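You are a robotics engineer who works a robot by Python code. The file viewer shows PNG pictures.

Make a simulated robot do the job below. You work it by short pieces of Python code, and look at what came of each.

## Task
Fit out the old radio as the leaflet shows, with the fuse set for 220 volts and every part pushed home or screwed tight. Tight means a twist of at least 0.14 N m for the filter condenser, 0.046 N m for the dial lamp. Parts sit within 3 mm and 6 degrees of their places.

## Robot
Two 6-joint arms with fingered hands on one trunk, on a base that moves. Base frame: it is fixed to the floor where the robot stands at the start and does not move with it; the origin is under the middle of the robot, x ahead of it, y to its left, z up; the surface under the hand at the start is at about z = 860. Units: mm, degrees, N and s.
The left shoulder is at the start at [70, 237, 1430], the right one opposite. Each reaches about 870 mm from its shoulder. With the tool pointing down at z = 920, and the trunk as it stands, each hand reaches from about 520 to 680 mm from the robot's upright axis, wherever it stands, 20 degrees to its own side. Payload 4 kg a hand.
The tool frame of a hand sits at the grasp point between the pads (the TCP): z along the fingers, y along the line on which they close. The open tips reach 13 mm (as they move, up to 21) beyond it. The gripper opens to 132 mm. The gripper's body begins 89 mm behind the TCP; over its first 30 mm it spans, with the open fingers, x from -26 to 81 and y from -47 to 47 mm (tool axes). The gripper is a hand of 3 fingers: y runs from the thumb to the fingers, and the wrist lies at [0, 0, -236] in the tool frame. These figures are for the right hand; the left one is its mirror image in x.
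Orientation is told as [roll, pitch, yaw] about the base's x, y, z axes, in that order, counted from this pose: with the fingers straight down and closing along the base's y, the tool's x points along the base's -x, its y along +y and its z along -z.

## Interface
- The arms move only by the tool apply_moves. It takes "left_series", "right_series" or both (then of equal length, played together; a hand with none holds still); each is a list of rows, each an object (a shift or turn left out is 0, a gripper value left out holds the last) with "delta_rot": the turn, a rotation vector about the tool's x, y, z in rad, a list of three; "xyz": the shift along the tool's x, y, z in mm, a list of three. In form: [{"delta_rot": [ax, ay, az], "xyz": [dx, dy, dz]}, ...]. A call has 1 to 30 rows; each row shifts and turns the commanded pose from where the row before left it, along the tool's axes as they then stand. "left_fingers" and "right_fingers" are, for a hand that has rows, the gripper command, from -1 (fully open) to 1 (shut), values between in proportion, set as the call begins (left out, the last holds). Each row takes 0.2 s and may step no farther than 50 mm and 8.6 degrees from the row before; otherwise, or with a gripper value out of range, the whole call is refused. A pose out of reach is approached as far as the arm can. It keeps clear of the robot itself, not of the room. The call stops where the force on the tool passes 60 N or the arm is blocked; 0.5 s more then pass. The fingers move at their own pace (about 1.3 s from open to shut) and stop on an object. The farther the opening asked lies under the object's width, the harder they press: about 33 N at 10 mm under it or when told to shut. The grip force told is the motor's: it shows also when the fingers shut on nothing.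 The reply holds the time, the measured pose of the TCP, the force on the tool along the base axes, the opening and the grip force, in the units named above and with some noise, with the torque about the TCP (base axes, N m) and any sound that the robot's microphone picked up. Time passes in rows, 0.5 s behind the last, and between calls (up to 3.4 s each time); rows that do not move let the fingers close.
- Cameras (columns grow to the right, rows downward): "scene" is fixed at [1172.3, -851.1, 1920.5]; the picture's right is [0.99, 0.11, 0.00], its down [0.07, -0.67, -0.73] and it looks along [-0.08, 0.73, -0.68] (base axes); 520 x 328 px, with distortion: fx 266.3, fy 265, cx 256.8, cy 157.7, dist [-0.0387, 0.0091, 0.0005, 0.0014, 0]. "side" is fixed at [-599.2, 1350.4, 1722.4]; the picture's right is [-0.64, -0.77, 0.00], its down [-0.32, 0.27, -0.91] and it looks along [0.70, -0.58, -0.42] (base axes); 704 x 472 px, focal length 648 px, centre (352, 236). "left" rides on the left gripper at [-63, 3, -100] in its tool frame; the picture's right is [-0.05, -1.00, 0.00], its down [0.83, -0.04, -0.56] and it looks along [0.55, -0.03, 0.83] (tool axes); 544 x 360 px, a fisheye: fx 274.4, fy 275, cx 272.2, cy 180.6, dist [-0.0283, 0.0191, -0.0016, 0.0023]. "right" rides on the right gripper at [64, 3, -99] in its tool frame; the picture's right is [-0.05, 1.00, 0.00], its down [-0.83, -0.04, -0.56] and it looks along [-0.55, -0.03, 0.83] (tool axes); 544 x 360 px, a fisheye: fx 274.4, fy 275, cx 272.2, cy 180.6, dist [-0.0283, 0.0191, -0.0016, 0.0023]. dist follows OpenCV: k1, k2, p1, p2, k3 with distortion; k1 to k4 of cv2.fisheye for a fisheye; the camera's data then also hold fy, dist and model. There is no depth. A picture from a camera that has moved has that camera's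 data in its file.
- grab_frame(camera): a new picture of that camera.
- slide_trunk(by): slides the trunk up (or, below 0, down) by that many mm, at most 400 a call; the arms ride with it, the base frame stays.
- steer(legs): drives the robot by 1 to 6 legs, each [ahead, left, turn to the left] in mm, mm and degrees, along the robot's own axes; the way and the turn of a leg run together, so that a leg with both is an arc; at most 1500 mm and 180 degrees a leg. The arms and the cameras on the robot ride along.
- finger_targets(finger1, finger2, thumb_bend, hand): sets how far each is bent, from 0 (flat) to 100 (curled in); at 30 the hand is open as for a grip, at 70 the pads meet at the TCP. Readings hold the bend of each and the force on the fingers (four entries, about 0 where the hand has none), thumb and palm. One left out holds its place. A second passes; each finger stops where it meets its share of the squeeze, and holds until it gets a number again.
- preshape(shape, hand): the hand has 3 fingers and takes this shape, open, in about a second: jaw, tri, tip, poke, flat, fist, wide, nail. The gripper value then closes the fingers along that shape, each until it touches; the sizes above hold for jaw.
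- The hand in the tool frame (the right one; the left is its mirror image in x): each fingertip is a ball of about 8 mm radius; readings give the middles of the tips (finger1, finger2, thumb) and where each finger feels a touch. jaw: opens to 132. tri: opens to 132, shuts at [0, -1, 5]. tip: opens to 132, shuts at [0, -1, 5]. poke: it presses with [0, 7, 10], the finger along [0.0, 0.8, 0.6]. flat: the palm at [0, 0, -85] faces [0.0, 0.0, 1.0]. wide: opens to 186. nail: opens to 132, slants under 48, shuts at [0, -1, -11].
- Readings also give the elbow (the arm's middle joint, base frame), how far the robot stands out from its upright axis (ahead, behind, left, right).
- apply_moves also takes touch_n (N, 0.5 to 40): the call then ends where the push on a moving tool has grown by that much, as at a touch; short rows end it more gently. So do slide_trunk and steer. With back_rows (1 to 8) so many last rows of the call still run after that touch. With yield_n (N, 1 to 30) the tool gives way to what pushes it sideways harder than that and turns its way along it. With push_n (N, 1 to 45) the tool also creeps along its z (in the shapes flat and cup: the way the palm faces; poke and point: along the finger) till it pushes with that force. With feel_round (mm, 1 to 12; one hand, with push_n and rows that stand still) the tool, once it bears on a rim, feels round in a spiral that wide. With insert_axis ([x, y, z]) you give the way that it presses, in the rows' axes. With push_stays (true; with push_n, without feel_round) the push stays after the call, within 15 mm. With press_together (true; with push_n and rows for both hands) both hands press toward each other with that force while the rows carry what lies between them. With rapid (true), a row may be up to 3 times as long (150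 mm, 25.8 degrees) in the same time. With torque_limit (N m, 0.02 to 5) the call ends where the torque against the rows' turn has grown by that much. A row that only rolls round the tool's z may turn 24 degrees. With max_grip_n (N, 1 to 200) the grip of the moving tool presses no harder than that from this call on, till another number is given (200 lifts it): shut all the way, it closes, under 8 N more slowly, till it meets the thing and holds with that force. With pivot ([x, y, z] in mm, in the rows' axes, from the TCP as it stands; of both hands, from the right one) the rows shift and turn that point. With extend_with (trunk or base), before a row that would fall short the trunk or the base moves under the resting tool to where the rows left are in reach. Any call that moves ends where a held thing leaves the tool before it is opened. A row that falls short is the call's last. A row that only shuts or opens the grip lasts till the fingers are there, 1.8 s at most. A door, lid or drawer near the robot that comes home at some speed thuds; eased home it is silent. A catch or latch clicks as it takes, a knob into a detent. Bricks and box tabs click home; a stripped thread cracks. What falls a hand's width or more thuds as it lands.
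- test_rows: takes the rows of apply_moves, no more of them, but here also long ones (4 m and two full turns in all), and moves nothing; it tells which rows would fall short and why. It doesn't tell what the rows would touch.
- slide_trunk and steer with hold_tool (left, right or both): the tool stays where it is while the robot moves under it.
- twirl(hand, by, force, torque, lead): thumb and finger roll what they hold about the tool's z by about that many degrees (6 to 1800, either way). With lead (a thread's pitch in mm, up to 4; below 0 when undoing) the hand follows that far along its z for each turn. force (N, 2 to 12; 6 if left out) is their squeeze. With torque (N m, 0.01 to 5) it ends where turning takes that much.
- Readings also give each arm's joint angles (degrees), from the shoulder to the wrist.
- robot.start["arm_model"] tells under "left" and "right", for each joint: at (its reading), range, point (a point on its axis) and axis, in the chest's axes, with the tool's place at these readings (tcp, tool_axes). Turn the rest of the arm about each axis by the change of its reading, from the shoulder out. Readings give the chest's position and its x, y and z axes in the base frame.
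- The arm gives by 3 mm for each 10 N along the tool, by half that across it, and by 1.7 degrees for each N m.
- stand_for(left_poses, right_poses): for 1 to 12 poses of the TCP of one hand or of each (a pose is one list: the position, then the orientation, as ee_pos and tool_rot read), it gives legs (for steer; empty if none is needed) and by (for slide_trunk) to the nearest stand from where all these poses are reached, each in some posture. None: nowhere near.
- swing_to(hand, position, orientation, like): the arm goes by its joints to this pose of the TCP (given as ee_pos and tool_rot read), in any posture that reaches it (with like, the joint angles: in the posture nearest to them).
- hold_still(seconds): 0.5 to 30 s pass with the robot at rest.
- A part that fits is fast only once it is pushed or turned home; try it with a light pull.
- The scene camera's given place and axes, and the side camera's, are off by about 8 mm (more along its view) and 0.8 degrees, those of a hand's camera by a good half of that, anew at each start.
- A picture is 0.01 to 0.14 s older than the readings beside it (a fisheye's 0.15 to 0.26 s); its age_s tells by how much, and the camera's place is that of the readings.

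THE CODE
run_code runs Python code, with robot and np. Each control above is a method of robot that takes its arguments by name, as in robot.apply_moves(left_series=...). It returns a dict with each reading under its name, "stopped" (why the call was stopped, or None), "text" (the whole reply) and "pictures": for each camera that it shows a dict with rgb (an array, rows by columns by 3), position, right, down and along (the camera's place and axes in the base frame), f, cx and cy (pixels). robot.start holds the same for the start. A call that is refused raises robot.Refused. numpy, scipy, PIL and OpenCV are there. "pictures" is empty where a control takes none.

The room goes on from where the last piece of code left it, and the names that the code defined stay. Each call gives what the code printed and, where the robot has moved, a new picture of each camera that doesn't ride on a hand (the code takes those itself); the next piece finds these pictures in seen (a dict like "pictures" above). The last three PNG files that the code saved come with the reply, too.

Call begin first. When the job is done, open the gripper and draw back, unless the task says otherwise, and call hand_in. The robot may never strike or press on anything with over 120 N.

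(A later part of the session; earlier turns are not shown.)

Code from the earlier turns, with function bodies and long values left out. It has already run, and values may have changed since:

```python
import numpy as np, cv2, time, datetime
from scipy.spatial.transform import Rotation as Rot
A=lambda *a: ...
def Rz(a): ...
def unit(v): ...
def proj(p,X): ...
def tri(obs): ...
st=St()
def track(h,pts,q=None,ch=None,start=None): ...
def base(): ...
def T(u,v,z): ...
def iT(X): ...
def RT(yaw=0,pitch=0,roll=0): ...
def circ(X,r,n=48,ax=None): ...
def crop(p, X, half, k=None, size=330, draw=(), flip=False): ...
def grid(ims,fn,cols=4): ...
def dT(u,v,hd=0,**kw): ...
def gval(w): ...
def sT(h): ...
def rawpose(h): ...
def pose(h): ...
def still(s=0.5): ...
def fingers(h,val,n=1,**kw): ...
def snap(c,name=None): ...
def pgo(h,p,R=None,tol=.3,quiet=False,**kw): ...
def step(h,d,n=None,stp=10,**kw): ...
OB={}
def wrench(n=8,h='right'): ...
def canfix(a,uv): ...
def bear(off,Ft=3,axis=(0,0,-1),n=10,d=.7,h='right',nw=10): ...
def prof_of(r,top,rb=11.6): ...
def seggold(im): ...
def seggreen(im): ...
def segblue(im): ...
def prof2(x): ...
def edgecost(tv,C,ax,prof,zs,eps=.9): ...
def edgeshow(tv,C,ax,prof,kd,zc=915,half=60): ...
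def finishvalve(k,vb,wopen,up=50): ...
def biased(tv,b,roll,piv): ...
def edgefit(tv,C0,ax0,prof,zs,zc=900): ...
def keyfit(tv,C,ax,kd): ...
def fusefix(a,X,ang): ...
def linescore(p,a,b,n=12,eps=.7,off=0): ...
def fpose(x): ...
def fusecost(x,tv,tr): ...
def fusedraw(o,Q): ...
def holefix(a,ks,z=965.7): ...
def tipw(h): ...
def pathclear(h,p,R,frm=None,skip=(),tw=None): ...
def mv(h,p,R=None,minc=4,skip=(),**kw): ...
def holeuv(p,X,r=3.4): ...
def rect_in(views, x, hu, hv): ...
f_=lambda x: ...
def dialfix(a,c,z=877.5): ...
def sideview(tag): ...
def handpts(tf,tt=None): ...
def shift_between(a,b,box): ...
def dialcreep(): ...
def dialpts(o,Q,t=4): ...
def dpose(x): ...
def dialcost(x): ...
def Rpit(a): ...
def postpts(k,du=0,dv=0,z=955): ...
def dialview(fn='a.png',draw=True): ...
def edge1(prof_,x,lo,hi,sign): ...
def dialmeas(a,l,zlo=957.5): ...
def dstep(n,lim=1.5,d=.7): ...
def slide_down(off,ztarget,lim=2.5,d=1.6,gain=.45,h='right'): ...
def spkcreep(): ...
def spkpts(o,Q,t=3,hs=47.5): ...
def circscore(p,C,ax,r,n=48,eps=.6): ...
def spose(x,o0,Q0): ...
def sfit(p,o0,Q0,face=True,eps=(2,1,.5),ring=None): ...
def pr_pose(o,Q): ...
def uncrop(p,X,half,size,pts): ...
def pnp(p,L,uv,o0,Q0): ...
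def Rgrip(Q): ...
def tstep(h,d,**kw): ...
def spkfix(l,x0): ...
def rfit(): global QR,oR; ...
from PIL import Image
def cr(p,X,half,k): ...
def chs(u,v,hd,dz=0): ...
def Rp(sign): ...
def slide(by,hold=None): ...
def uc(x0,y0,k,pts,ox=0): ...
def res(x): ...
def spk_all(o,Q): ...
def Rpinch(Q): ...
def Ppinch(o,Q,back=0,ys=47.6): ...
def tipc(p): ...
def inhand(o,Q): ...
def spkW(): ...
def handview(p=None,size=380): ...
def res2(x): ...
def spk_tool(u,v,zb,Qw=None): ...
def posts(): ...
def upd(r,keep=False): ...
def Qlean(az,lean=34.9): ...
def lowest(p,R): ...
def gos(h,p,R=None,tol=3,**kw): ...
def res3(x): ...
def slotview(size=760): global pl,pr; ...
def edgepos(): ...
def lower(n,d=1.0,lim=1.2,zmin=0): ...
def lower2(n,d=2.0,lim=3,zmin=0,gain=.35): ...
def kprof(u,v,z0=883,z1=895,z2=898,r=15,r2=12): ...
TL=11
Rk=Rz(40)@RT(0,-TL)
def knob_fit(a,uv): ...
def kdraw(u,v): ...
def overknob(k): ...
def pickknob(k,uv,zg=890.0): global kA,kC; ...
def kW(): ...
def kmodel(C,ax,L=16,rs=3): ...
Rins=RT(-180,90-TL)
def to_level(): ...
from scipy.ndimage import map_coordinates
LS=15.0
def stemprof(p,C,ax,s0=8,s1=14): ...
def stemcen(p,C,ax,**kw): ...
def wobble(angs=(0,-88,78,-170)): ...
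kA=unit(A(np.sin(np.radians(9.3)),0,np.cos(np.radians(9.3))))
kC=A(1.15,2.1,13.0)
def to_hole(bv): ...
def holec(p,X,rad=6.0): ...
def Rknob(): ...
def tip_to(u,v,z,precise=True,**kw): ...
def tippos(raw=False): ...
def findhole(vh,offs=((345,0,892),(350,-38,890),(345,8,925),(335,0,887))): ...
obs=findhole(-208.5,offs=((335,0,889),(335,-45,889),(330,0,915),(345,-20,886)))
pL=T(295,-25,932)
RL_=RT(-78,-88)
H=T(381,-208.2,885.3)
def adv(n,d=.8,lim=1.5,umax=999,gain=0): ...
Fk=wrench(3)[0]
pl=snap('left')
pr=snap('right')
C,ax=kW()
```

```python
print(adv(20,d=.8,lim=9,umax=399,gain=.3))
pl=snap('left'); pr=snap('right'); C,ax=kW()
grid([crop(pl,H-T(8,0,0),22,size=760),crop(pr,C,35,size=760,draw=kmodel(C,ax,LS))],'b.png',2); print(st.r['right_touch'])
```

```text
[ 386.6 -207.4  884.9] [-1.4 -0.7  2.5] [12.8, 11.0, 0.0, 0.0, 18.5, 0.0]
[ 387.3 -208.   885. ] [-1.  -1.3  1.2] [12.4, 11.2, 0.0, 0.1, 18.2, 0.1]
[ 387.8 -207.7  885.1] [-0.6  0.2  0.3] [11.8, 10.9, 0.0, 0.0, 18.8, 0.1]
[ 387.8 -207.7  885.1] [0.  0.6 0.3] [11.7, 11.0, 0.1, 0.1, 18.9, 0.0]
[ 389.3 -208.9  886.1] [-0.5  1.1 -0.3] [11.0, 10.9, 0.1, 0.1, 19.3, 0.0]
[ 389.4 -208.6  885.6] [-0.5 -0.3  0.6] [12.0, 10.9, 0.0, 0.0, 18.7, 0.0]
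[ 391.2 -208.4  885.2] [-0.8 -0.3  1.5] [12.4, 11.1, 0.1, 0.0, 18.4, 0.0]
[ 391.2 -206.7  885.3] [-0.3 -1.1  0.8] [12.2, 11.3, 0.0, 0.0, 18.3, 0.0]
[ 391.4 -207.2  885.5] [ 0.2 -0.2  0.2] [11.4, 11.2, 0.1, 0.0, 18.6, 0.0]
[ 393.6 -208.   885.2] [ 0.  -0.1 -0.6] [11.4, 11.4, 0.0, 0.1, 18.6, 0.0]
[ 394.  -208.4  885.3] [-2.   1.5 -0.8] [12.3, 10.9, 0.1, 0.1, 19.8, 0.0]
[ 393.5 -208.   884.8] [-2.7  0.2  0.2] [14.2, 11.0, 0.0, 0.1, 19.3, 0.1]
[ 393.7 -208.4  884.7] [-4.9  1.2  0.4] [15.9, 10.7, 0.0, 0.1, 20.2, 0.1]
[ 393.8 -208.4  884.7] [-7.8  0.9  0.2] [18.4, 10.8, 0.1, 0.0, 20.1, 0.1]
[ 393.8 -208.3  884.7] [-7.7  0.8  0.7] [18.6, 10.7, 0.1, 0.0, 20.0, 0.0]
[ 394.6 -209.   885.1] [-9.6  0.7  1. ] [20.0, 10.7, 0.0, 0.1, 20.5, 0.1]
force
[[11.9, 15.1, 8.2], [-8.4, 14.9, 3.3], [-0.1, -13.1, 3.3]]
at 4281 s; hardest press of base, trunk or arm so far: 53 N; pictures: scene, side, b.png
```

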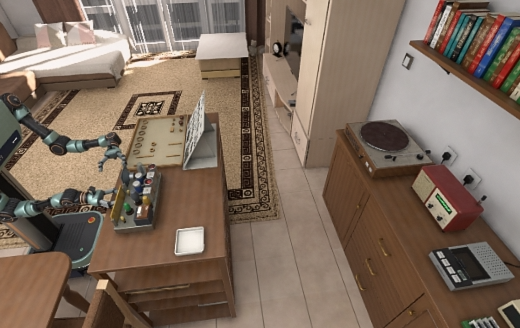

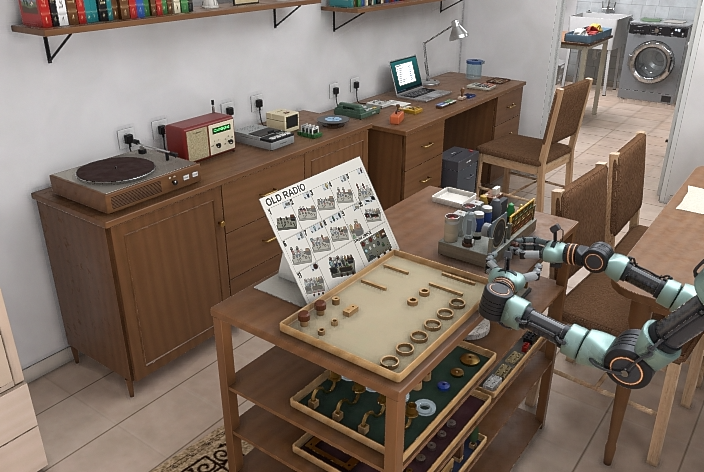

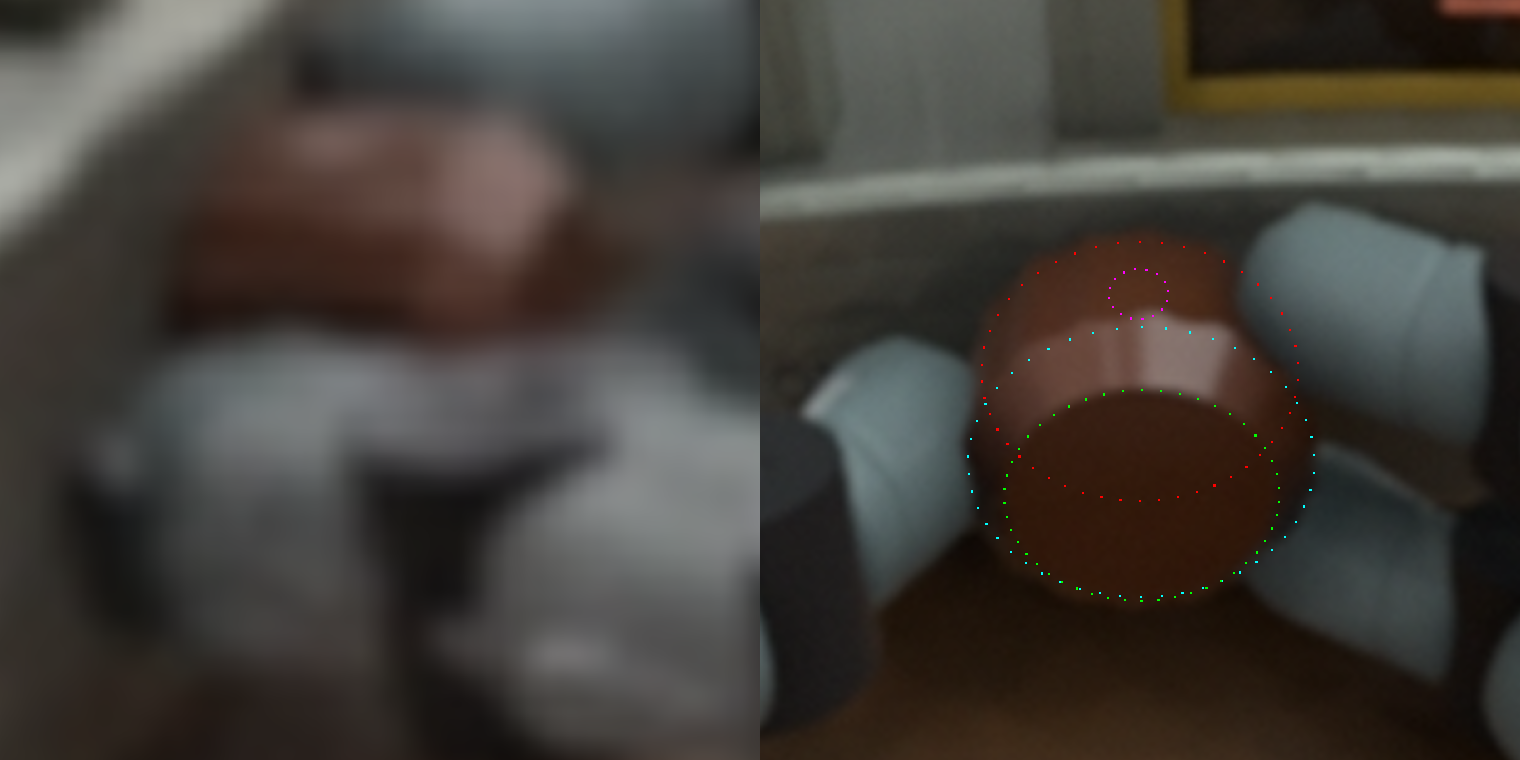

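```python
def ease(lim=1.0,n=12):
    for i in range(n):
        r=still(.5); F=iT(r['right_mean force'])-Fk
        if abs(F[0])<lim and np.linalg.norm(F[1:])<1.3: break
        step('right',(np.clip(F[0]*.35,-1.6,.8),np.clip(F[1]*.25,-.4,.4),np.clip(F[2]*.25,-.4,.4)))
    print('eased',tippos(True).round(1),F.round(1))
def regripk(back):
    global kC
    ease(); fingers('right',gval(31),n=2); step('right',(-back,0,0)); kC=kC+kA*back
    fingers('right',1,n=3,max_grip_n=8); fingers('right',1,n=2,max_grip_n=22); r=still(.5)
    print(iT(r['right_mean force']).round(1),r['right_width'],r['right_finger forces'],r['right_touch'])
regripk(3.5)
print(adv(16,d=.7,lim=13,umax=400,gain=.25))
pl=snap('left'); pr=snap('right'); C,ax=kW()
grid([crop(pl,H-T(8,0,0),22,size=760),crop(pr,C,35,size=760,draw=kmodel(C,ax,LS))],'b.png',2); print(st.r['right_touch'])
```

```text
eased [ 393.8 -207.3  885. ] [-0.8 -0.1  0.7]
[-0.1  0.2  0.2] 20.6 [6.3, 8.2, 0.0, 0.1, 15.3, 0.2] [[8.2, 13.6, 5.0], [-7.8, 14.4, 5.4], [0.7, -13.3, 4.4]]
[ 394.4 -208.4  885.1] [-0.1  1.1  0. ] [6.3, 8.3, 0.1, 0.0, 15.3, 0.0]
[ 395.8 -207.7  884.2] [0.1 0.1 0.4] [6.5, 8.6, 0.0, 0.0, 15.2, 0.0]
[ 395.7 -207.7  884.2] [-0.2 -0.4  0.7] [6.6, 8.7, 0.0, 0.1, 15.1, 0.0]
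[ 396.9 -208.7  884.9] [-1.  -0.3 -0.3] [6.6, 8.9, 0.0, 0.1, 15.1, 0.0]
  !! heard: snap
[ 397.3 -208.5  885. ] [-2.  -0.4  1.4] [11.0, 11.4, 0.0, 0.1, 21.5, 0.0]
snap
[[8.7, 14.1, 5.2], [-8.9, 14.9, 5.0], [0.2, -12.7, 4.5]]
at 4293 s; hardest press of base, trunk or arm so far: 53 N; pictures: scene, side, b.png
```

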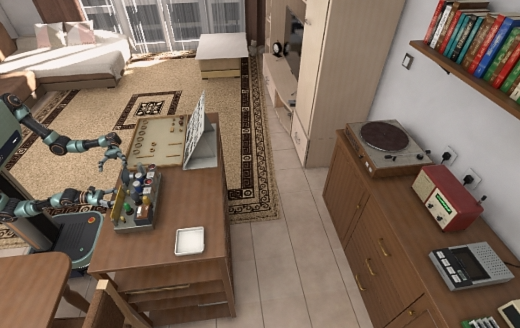

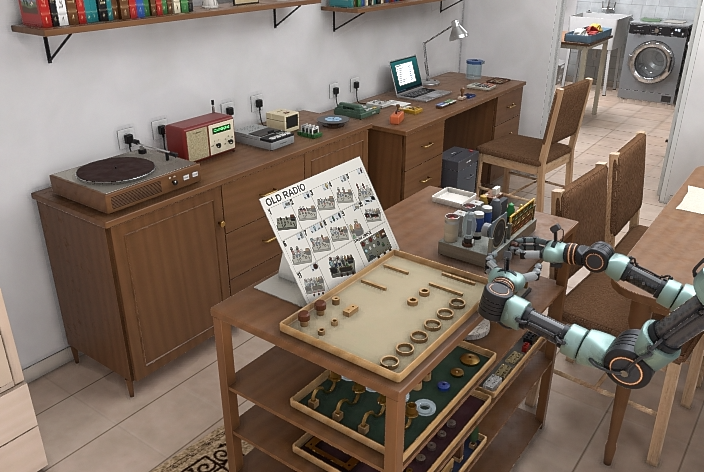

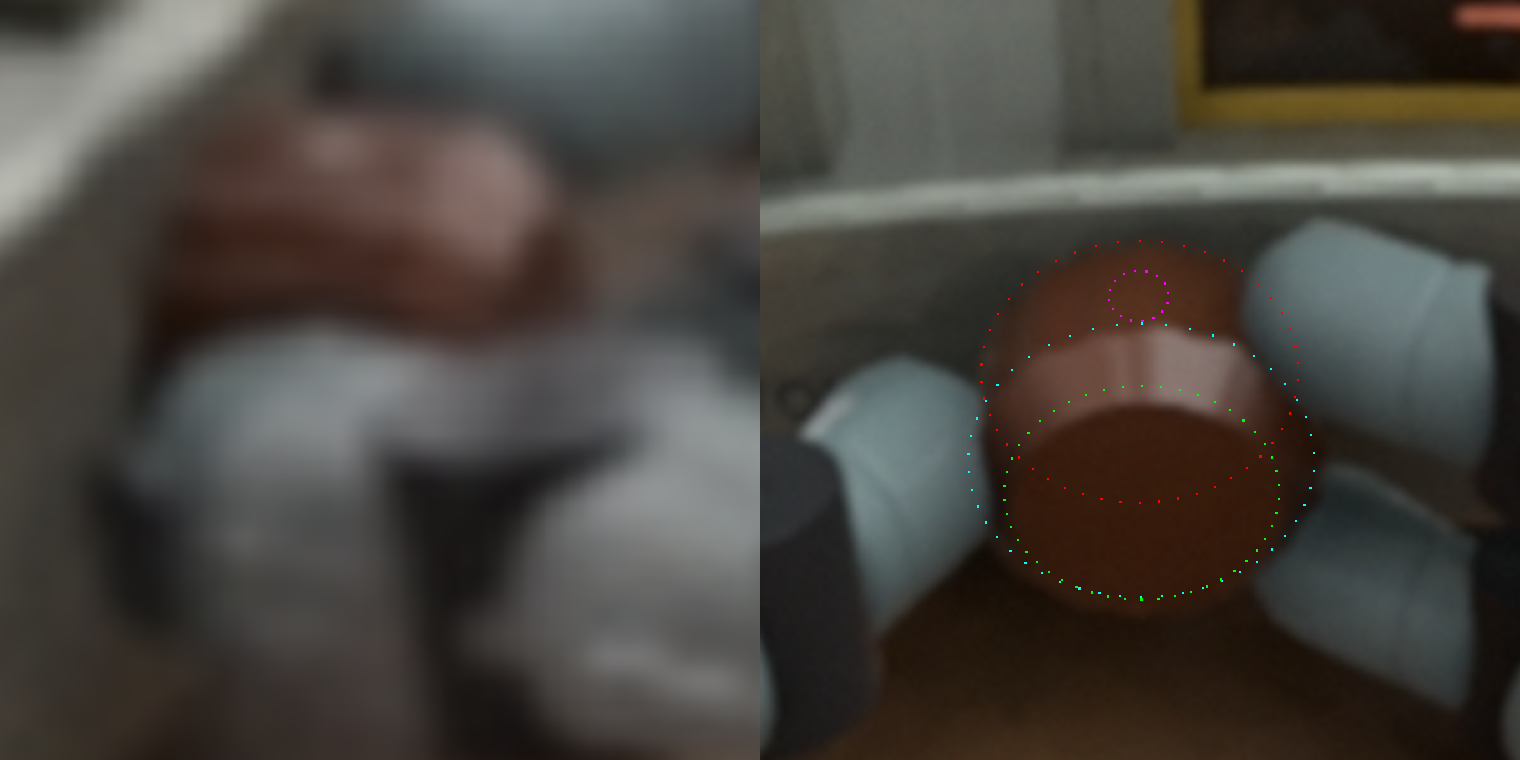

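```python
def finishknob(vh):
    for i in range(6):
        step('right',(.6,0,0)); r=still(.5); F=iT(r['right_mean force'])-Fk
        if F[0]<-4: break
    print('push',tippos(True).round(1),F.round(1))
    for i in range(10):
        step('right',(-.6,0,0)); r=still(.5); F=iT(r['right_mean force'])-Fk
        if F[0]>2.2: break
    print('pull',tippos(True).round(1),F.round(1))
    ease(); fingers('right',gval(36),n=2); step('right',(-25,0,2),stp=4); step('right',(-35,0,18)); still(.6)
    p=snap('right'); l=snap('left')
    grid([crop(p,T(372,vh,885),45,size=700),crop(l,T(372,vh,885),35,size=700)],'b.png',2)
    OB['kn%d'%vh]=('b',372,vh,9.5,15,900,0)
finishknob(-208.2)
def to_tray(k,bv):
    b=iT((*base()[:2],0))
    gos('right',T(b[0]+600,max(iT(pose('right')[0])[1],b[1]-300),912),Rins); gos('left',T(b[0]+590,b[1]-10,945),RT(-85,-85))
    slide(st.r['trunk travel left (down, up)'][1]-95); still(.5); sT('right')
    gos('right',T(b[0]+600,b[1]-240,1100),Rins)
    gos('left',T(b[0]+500,b[1]+30,1090),RT(-90,-75))
    dT(-300,bv); b=iT((*base()[:2],0))
    P0=T(b[0]+590,b[1]-245,975); P1=T(b[0]+600,b[1]-240,1085)
    pts=[((P0+P1)/2,RT(-180,45)),(P0,RT(-180,10)),(P0,Rz(-110)@RT(0,-5)),(P0,Rz(-30)@RT(0,-TL)),(P0,Rk)]
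    print(track('right',pts))
    for p_,R_ in pts: gos('right',p_,R_,step=25,astep=8)
    fingers('right',gval(33),max_grip_n=200)
    dT(-19,bv); sT('right'); sT('left')
```

```text
push [ 398.5 -206.4  884.6] [-4.8 -0.8  1.4]
pull [ 395.4 -207.2  885.4] [4.8 0.2 0.2]
eased [ 395.8 -207.6  885.3] [0.3 1.1 0.1]
at 4310 s; hardest press of base, trunk or arm so far: 53 N; pictures: scene, side, b.png
```

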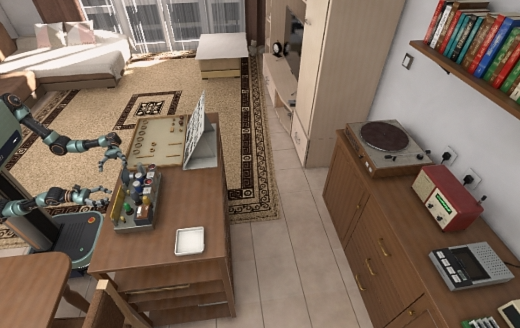

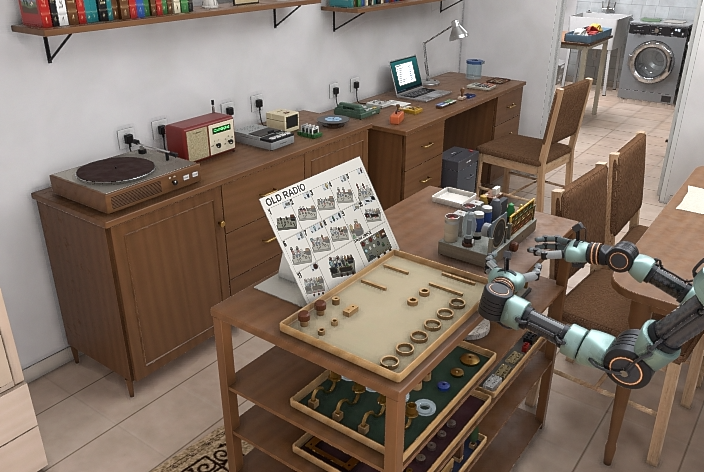

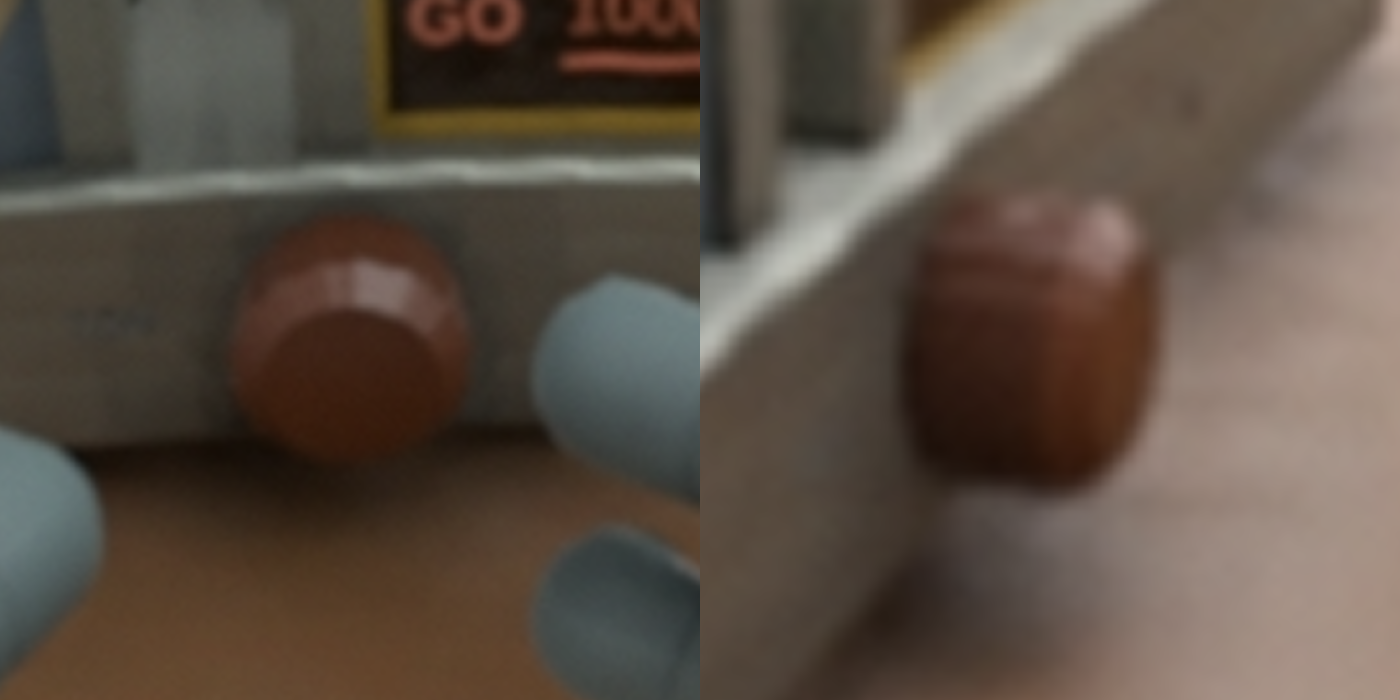

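```python
to_tray('B',655)
uvK=overknob('B')
```

```text
trunk [-845.0, 95.0] None
right t 4314.6 uvz [ 301.5 -204.5 1116.3] rpy [   0.9   79.1 -179. ] F [-0.3  0.6  0. ] M [0.007, 0.029, -0.04] w 34.4 g 0.2 q [ -8  -4   0 119  -2 -32  86]
base [-446.6  552.8   14.2]
base uv [-299.6   644.42]
(array([  29.,    8.,    0.,   78.,   15.,  -99., -130.]), np.float64(10.1), np.float64(0.1))
base [-179.4  628.5   13.7]
base uv [-22.02 653.23]
right t 4334.6 uvz [566.5 403.7 974.3] rpy [ -0.1 -10.8  39.2] F [ 0.2  0.7 -0.2] M [-0.017, -0.027, -0.01] w 32.1 g 0.1 q [  27    6    0   81   12 -100 -129]
left t 4334.6 uvz [ 478.   679.2 1089.1] rpy [  0.9 -74.9 -91.7] F [-0.3  0.6  0.4] M [-0.022, -0.005, -0.03] w 99.7 g 0.1 q [ 15   3   0  89  78 -94  13]
(array([  40.,    6.,    0.,   45.,   13.,  -78., -136.]), np.float64(20.6), np.float64(0.1))
[617.95 395.42] [617.83 394.92]
right t 4339.7 uvz [617.3 393.8 921.7] rpy [  0. -11.  40.] F [0.7 0.1 0.6] M [-0.015, 0.024, -0.01] w 32.1 g 0.1 q [  37    6    0   56   12  -85 -133]
[[13.0, 24.7, 5.1], [-12.4, 24.1, 6.1], [-0.4, -26.5, 3.9]]
at 4340 s; hardest press of base, trunk or arm so far: 53 N; pictures: scene, side, b.png
```

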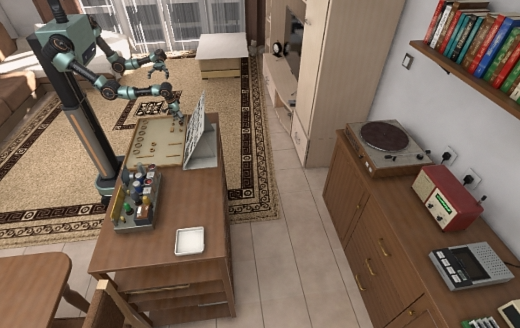

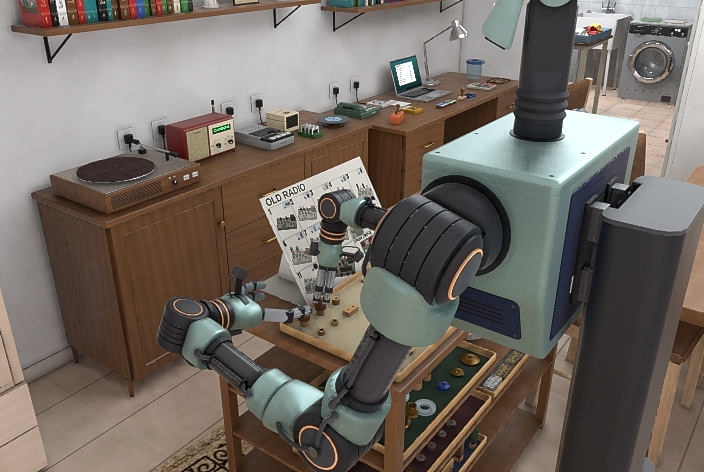

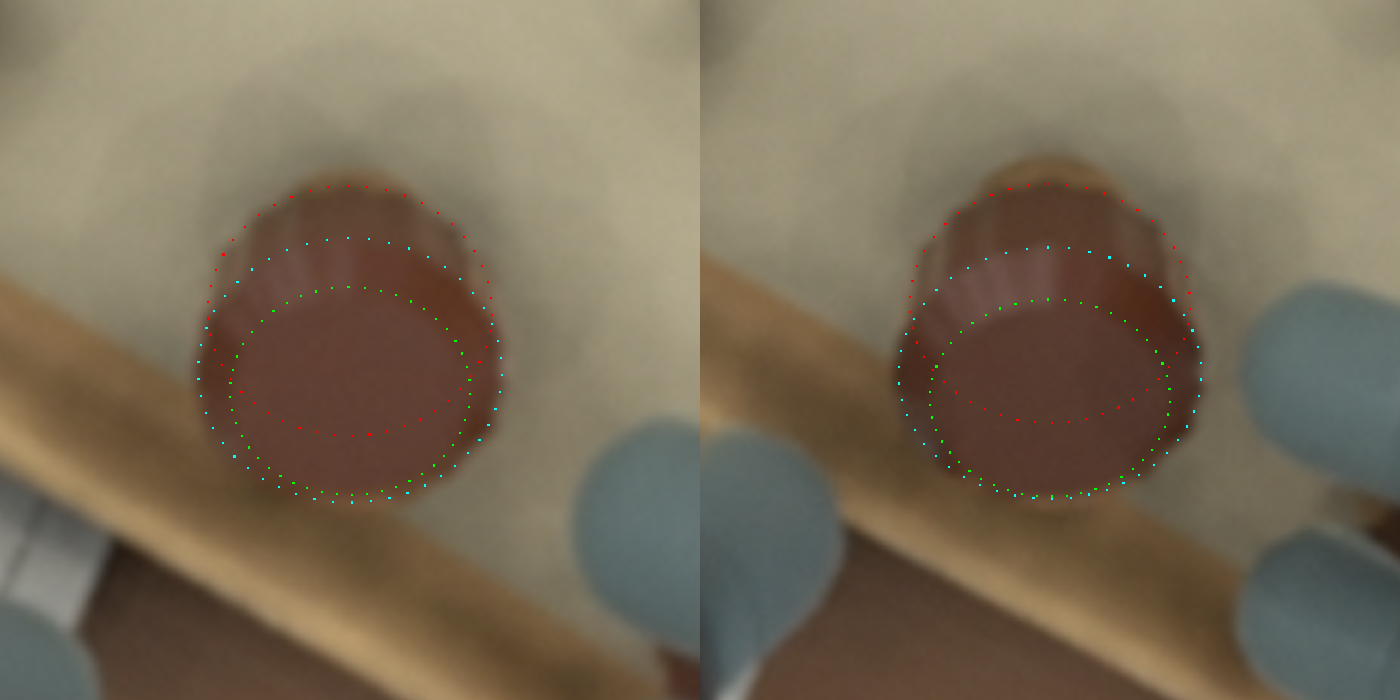

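```python
GO_=A(.3,1.7,5.0)
pickknob('B',uvK,890.3)
b=to_level()
fingers('left',gval(100)); pL=T(b[0]+645,b[1]-45,1125); gos('left',pL,RT(-90,-85)); 
gos('right',T(b[0]+610,b[1]-238,1085),Rins); still(.5)
pr=snap('right'); C,ax=kW(); grid([crop(pr,C,35,size=700,draw=kmodel(C,ax,LS))],'a.png',1)
dtip=wobble((0,-88,76,-170))
```

```text
[-0.14  0.21  0.28] 20.7 [3.9, 4.4, 0.0, 0.0, 8.1, 0.0]
[-0.05 -0.23 -0.12] 20.0 [9.1, 10.2, 0.0, 0.1, 19.0, 0.0] [[8.2, 14.1, 6.4], [-8.7, 14.0, 5.0], [-0.3, -12.6, 4.3]] [[12.1, 18.4, 4.5], [-12.6, 18.2, 4.3], [0.2, -19.3, 3.6]]
relieved [0.01 0.05 0.09]
underside centre in tool [ 1.7   3.19 12.71] [0.19 0.   0.98]
[-0.01  0.3  -0.04]
[ 0.11  0.27 -0.36]
[0.13 0.04 0.05]
[ 0.34  0.01 -0.52]
[0.55 0.01 0.35]
[-0.39  0.1  -0.32]
base [-454.9  563.5   13.7]
base uv [-305.06  656.81]
(array([ -6.,   2.,   0., 110.,   1., -25.,  92.]), np.float64(9.7), np.float64(0.1))
right t 4367.4 uvz [ 304.4  421.6 1085. ] rpy [  0.  79. 180.] F [ 0.1  0.3 -0.4] M [-0.005, 0.022, 0.02] w 20.1 g 20.4 q [ -7   0   0 111   0 -25  89]
0 [0.08 0.09] 89.6
-88 [-0.36 -0.29] 1.7
76 [2.43 2.45] 166.2
-170 [2.97 2.95] -80.3
tip offset (x,y), bias [-0.88 -2.08  1.48] res [-0.19  0.17  0.16 -0.14]
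at 4402 s; hardest press of base, trunk or arm so far: 53 N; pictures: scene, side, a.png, b.png
```

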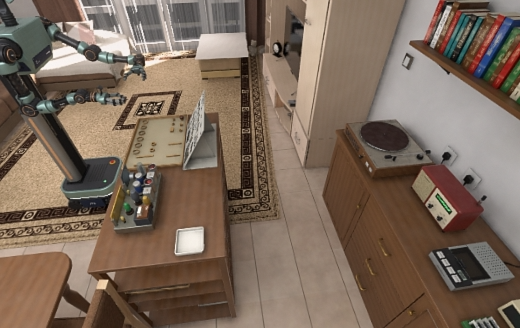

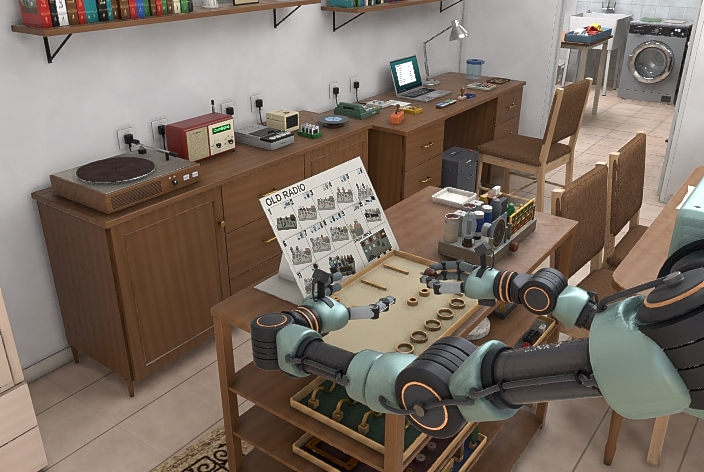

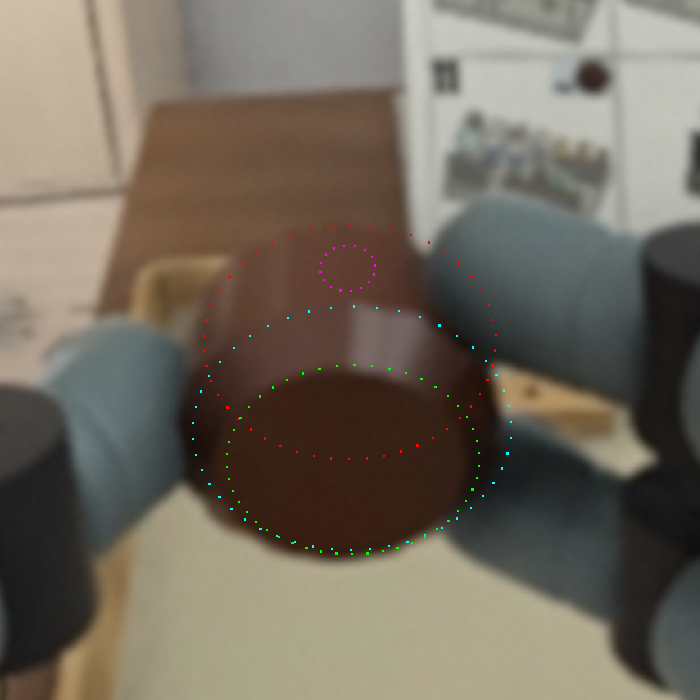

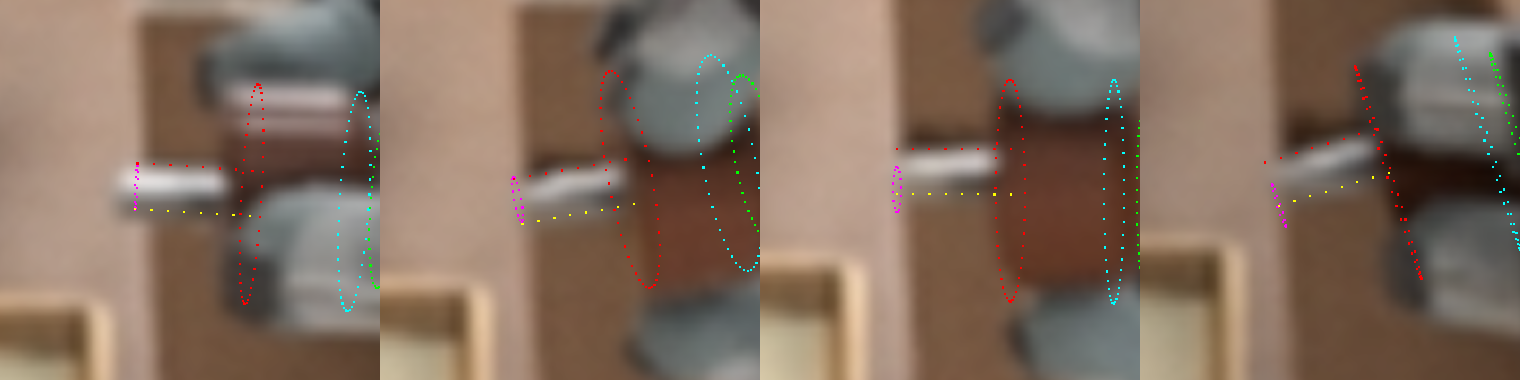

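```python
kA=unit(A(np.sin(np.radians(9.8)),0,np.cos(np.radians(9.8)))); kC=A(1.05,1.5,12.8)
to_hole(-52); print(st.r['right_elbow'],iT(st.r['right_elbow']))
obs=findhole(-293.5,offs=((335,0,889),(345,0,887),(345,-15,887),(350,0,886)))
```

```text
base [-273.2 -127.7   14.3]
base uv [-295.98  -57.81]
right t 4408.3 uvz [ 302.7 -295.5 1110.6] rpy [   0.    79.3 -179.8] F [ 0.8 -1.   0. ] M [-0.007, -0.029, 0.02] w 20.2 g 13.8 q [ -8   0   0 118   0 -30  90]
left t 4408.3 uvz [ 305.1  -84.6 1143.1] rpy [  1.5 -84.9 -86.2] F [-0.1  0.5  0.4] M [-0.019, 0.005, -0.02] w 99.7 g 0.0 q [ 31  -4   0  70  81 -85  10]
trunk [-640.0, 300.0] None
right t 4411.9 uvz [ 301.6 -295.4  905.8] rpy [  -0.    79.3 -179.8] F [ 0.2 -0.1 -0.7] M [0.012, -0.034, -0.01] w 20.2 g 13.2 q [ -9   0   0 118   0 -30  90]
left t 4411.9 uvz [303.5 -82.7 938.6] rpy [  1.8 -84.9 -86.6] F [0.5 0.4 0.7] M [-0.034, -0.012, -0.02] w 99.7 g 0.1 q [ 30  -4   0  69  81 -85  10]
[-162.9, -349.1, 874.6] [-242.52 -299.32  874.6 ]
[ 381.   -292.98  886.21] 2.85
[ 381.   -293.36  885.61] 2.8
[ 381.   -293.01  885.44] 2.81
[ 381.   -292.2   885.37] 2.79
at 4424 s; hardest press of base, trunk or arm so far: 53 N; pictures: scene, side, b.png
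```

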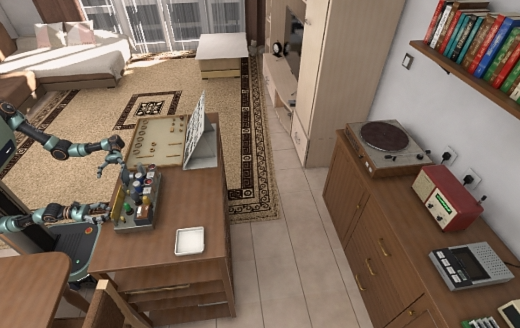

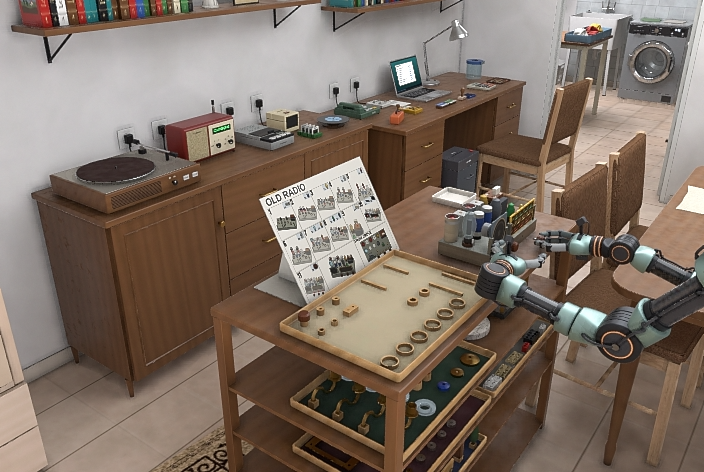

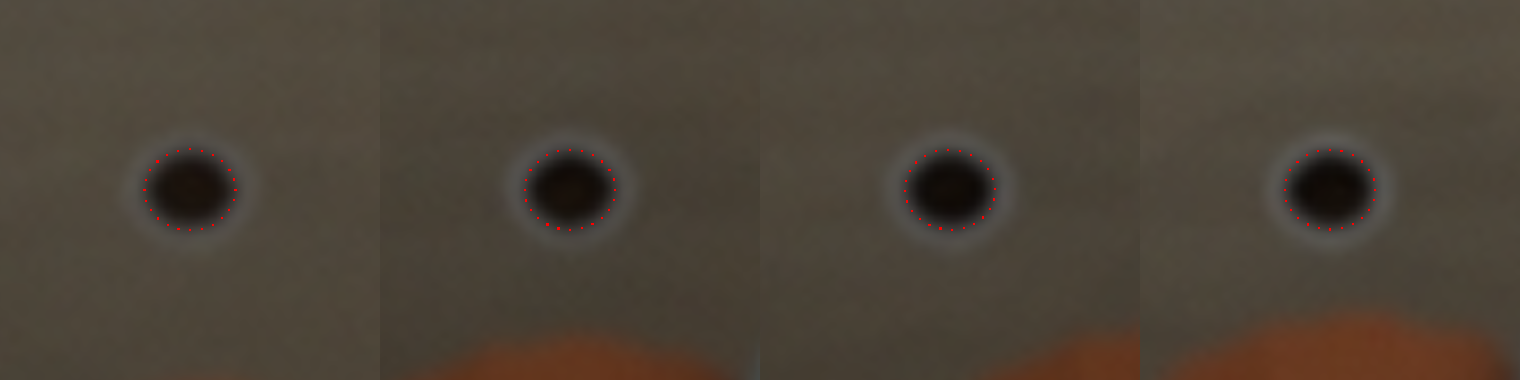

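```python
print(st.r['right_gripper_force'],st.r['right_finger forces'])
pL=T(292,-100,932); print(track('left',[(pL,RL_)]),pathclear('left',pL,RL_)); gos('left',pL,RL_)
vh,zh=-292.9,885.2
tip_to(373,vh,zh,step=5); still(1)
pl=snap('left'); pr=snap('right'); C,ax=kW(); H=T(381,vh,zh)
grid([crop(pl,H-T(8,0,0),22,size=700,draw=kmodel(C,ax,LS)+[circ(H,3.3,24,T(1,0,0))]),crop(pr,C,35,size=700,draw=kmodel(C,ax,LS))],'a.png',2)
tip_to(378,vh,zh,step=3); Fk=wrench(3)[0]; print(Fk)
print(adv(12,umax=385.5,lim=2.2,gain=.2))
pl=snap('left'); pr=snap('right'); C,ax=kW()
grid([crop(pl,H-T(8,0,0),22,size=700),crop(pr,C,35,size=700,draw=kmodel(C,ax,LS))],'b.png',2)
```

```text
14.6 [8.2, 9.6, 0.1, 0.0, 14.2, 0.0]
(array([ 24.,  -8.,   0.,  76.,  77., -77.,  11.]), np.float64(14.6), np.float64(0.0)) (13.1, 'p1')
[-0.33  0.02 -0.35]
[ 380.  -292.   884.9] [0.1 0.2 0. ] [8.1, 9.5, 0.0, 0.0, 14.2, 0.1]
[ 380.  -292.   884.9] [-0.   0.1  0.3] [8.2, 9.6, 0.1, 0.0, 14.2, 0.0]
[ 380.3 -293.6  884.4] [0.1 0.3 0.2] [8.2, 9.6, 0.1, 0.0, 14.3, 0.1]
[ 380.5 -293.1  886.1] [ 0.4 -0.4 -0. ] [8.2, 9.5, 0.0, 0.0, 14.3, 0.0]
[ 382.6 -292.8  884.6] [ 0.6  0.2 -0.3] [8.2, 9.5, 0.1, 0.1, 14.2, 0.0]
[ 382.6 -292.8  884.5] [ 0.4 -0.4  0.1] [8.2, 9.5, 0.0, 0.0, 14.3, 0.1]
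[ 385.3 -291.9  884.6] [ 0.1 -0.2  0.4] [8.4, 9.6, 0.0, 0.0, 14.3, 0.0]
[ 385.8 -292.8  884.6] [ 0.2 -0.2  0.8] [8.4, 9.4, 0.0, 0.0, 14.4, 0.0]
deep
at 4439 s; hardest press of base, trunk or arm so far: 53 N; pictures: scene, side, a.png, b.png
```

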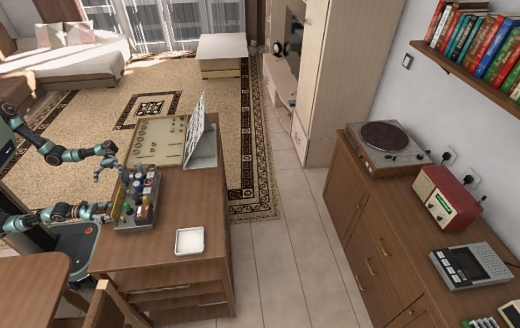

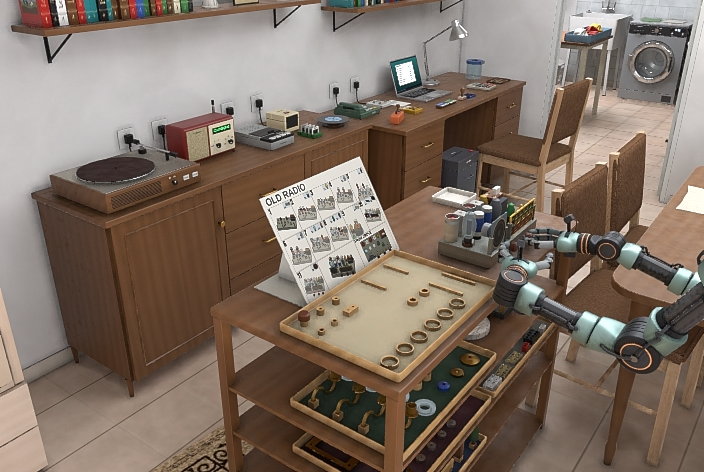

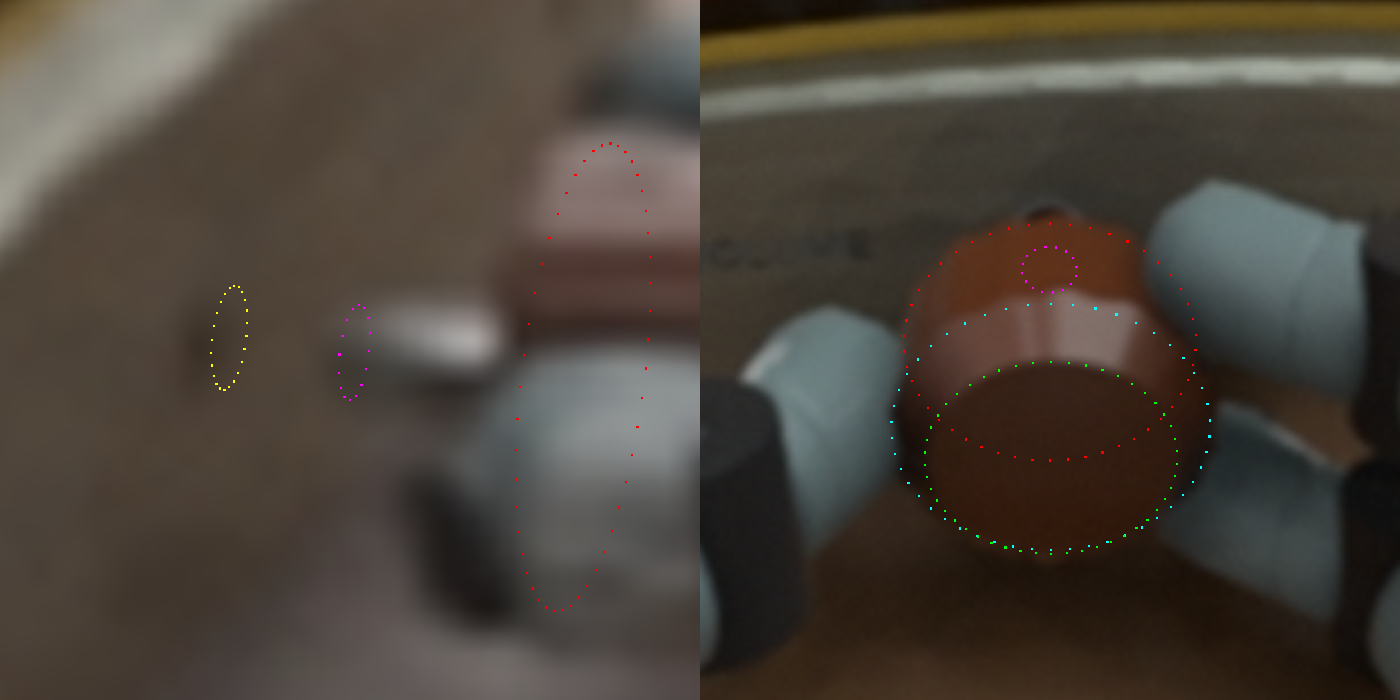

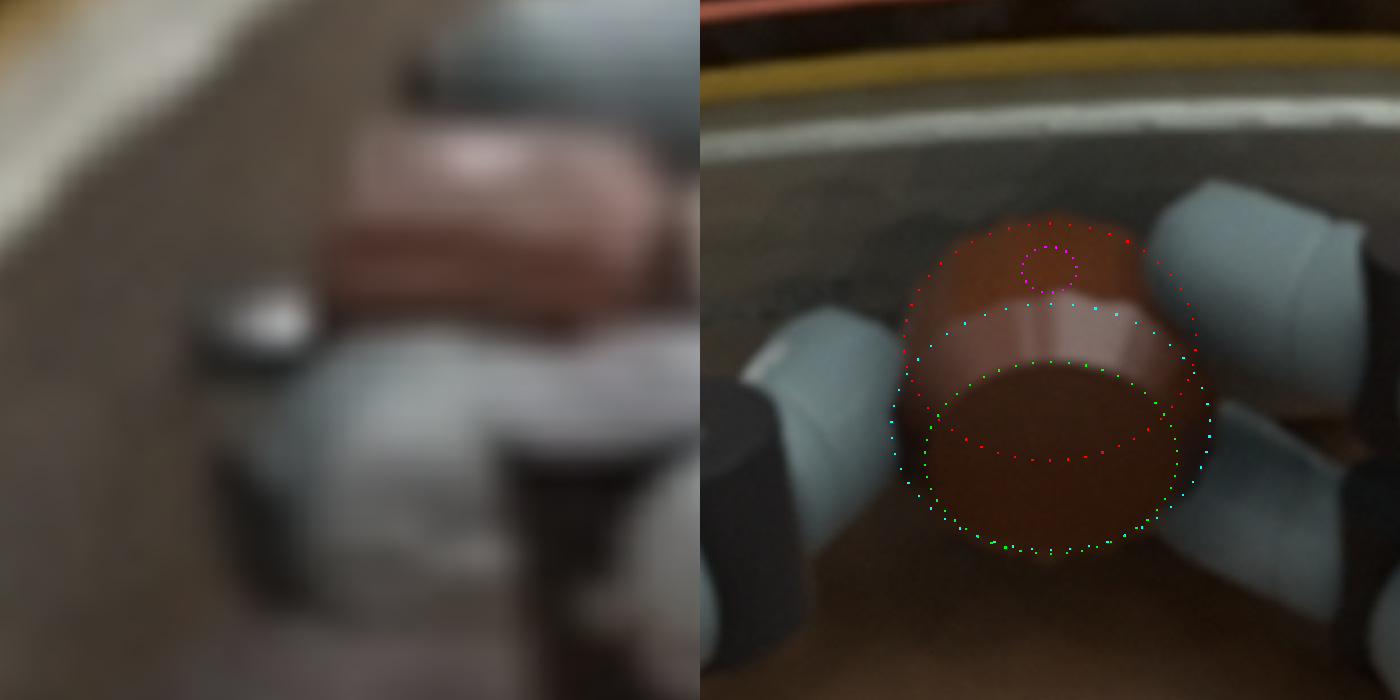

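```python
res_=adv(16,d=.8,lim=3.5,umax=393.6,gain=.3); print(res_)
if res_!='snap':
    regripk(3.5); res_=adv(16,d=.7,lim=13,umax=400,gain=.25); print(res_)
if res_=='snap': finishknob(vh)
```

```text
[ 385.8 -293.6  886.1] [ 0.  -1.9  0.8] [11.1, 11.8, 0.0, 0.1, 17.2, 0.1]
[ 386.7 -292.3  885.7] [-0.2 -2.6  1.1] [11.7, 12.3, 0.2, 0.1, 17.7, 0.0]
[ 387.2 -293.4  885.7] [-0.7 -1.3  1. ] [11.5, 11.8, 0.1, 0.0, 18.5, 0.0]
[ 388.6 -291.9  885.3] [ 0.  -0.4  1.1] [11.2, 11.7, 0.0, 0.0, 19.1, 0.1]
[ 389.2 -292.7  885.9] [-0.2 -0.1 -0.3] [10.9, 11.7, 0.1, 0.1, 19.2, 0.1]
[ 390.8 -292.2  884.7] [ 0.1  0.2 -0.4] [10.8, 11.6, 0.0, 0.0, 19.3, 0.1]
[ 391.6 -292.2  885.6] [-0.3  0.6 -0.2] [11.0, 11.5, 0.1, 0.0, 19.4, 0.0]
[ 391.6 -292.2  885.5] [ 0.6  0.8 -0.1] [10.9, 11.5, 0.0, 0.0, 19.5, 0.0]
[ 392.7 -292.4  883.7] [-0.2 -0.7  0.1] [11.6, 11.8, 0.0, 0.0, 18.7, 0.0]
[ 393.2 -292.5  883.8] [-0.8  0.1  0.7] [12.6, 11.6, 0.1, 0.1, 19.1, 0.0]
[ 393.1 -292.8  885.8] [-2.3  0.1 -0.8] [13.8, 11.6, 0.1, 0.0, 19.5, 0.0]
[ 393.3 -292.9  885.7] [-4.4  0.8 -0.6] [15.8, 11.6, 0.0, 0.0, 20.4, 0.0]
force
eased [ 393.  -292.8  885.7] [-0.3  0.   0.2]
[ 0.4 -0.3  0.4] 22.6 [8.7, 10.4, 0.0, 0.0, 18.5, 0.0] [[7.9, 12.2, 6.5], [-9.0, 15.7, 4.3], [-1.5, -14.0, 4.0]]
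[ 393.9 -292.1  884.8] [0.4 0.2 0.8] [8.7, 10.4, 0.0, 0.0, 18.6, 0.0]
[ 393.8 -293.2  886.2] [-0.3  0.4  1.1] [8.8, 10.7, 0.1, 0.0, 19.1, 0.0]
[ 395.9 -292.3  887.5] [-0.2 -1.1  0.7] [8.6, 11.4, 0.0, 0.0, 18.5, 0.1]
[ 396.2 -292.9  886.8] [-0.6 -0.2  0. ] [8.3, 11.3, 0.1, 0.0, 18.8, 0.1]
[ 396.2 -293.   886.7] [0.4 0.2 0.4] [8.5, 12.1, 0.0, 0.1, 19.8, 0.0]
[ 396.4 -293.3  887.4] [-0.5  0.2  0.1] [9.9, 12.0, 0.0, 0.0, 20.0, 0.0]
[ 396.4 -293.4  887.3] [-1.8  0.3  0.2] [11.3, 12.0, 0.0, 0.0, 20.2, 0.0]
[ 396.6 -293.6  887.3] [-4.   1.1  0.4] [13.1, 11.9, 0.0, 0.1, 21.0, 0.0]
[ 396.6 -293.4  887.4] [-4.6 -0.5  0.6] [13.7, 12.2, 0.1, 0.1, 20.5, 0.0]
[ 396.8 -293.4  887.3] [-7.3 -1.1  0.4] [15.3, 13.0, 0.0, 0.1, 21.8, 0.0]
[ 396.8 -293.3  887.4] [-7.3 -1.5  0.2] [15.3, 13.1, 0.1, 0.0, 21.7, 0.0]
  !! heard: snap
[ 397.1 -293.7  887. ] [-9.3  0.3  0.7] [16.2, 12.7, 0.0, 0.0, 22.4, 0.0]
snap
push [ 397.2 -294.   887. ] [-11.1   1.6   0.4]
pull [ 396.6 -293.8  887.1] [ 2.3 -0.2  0.7]
eased [ 396.7 -293.8  887.2] [-0.1  0.3  0.5]
at 4485 s; hardest press of base, trunk or arm so far: 53 N; pictures: scene, side, b.png
```

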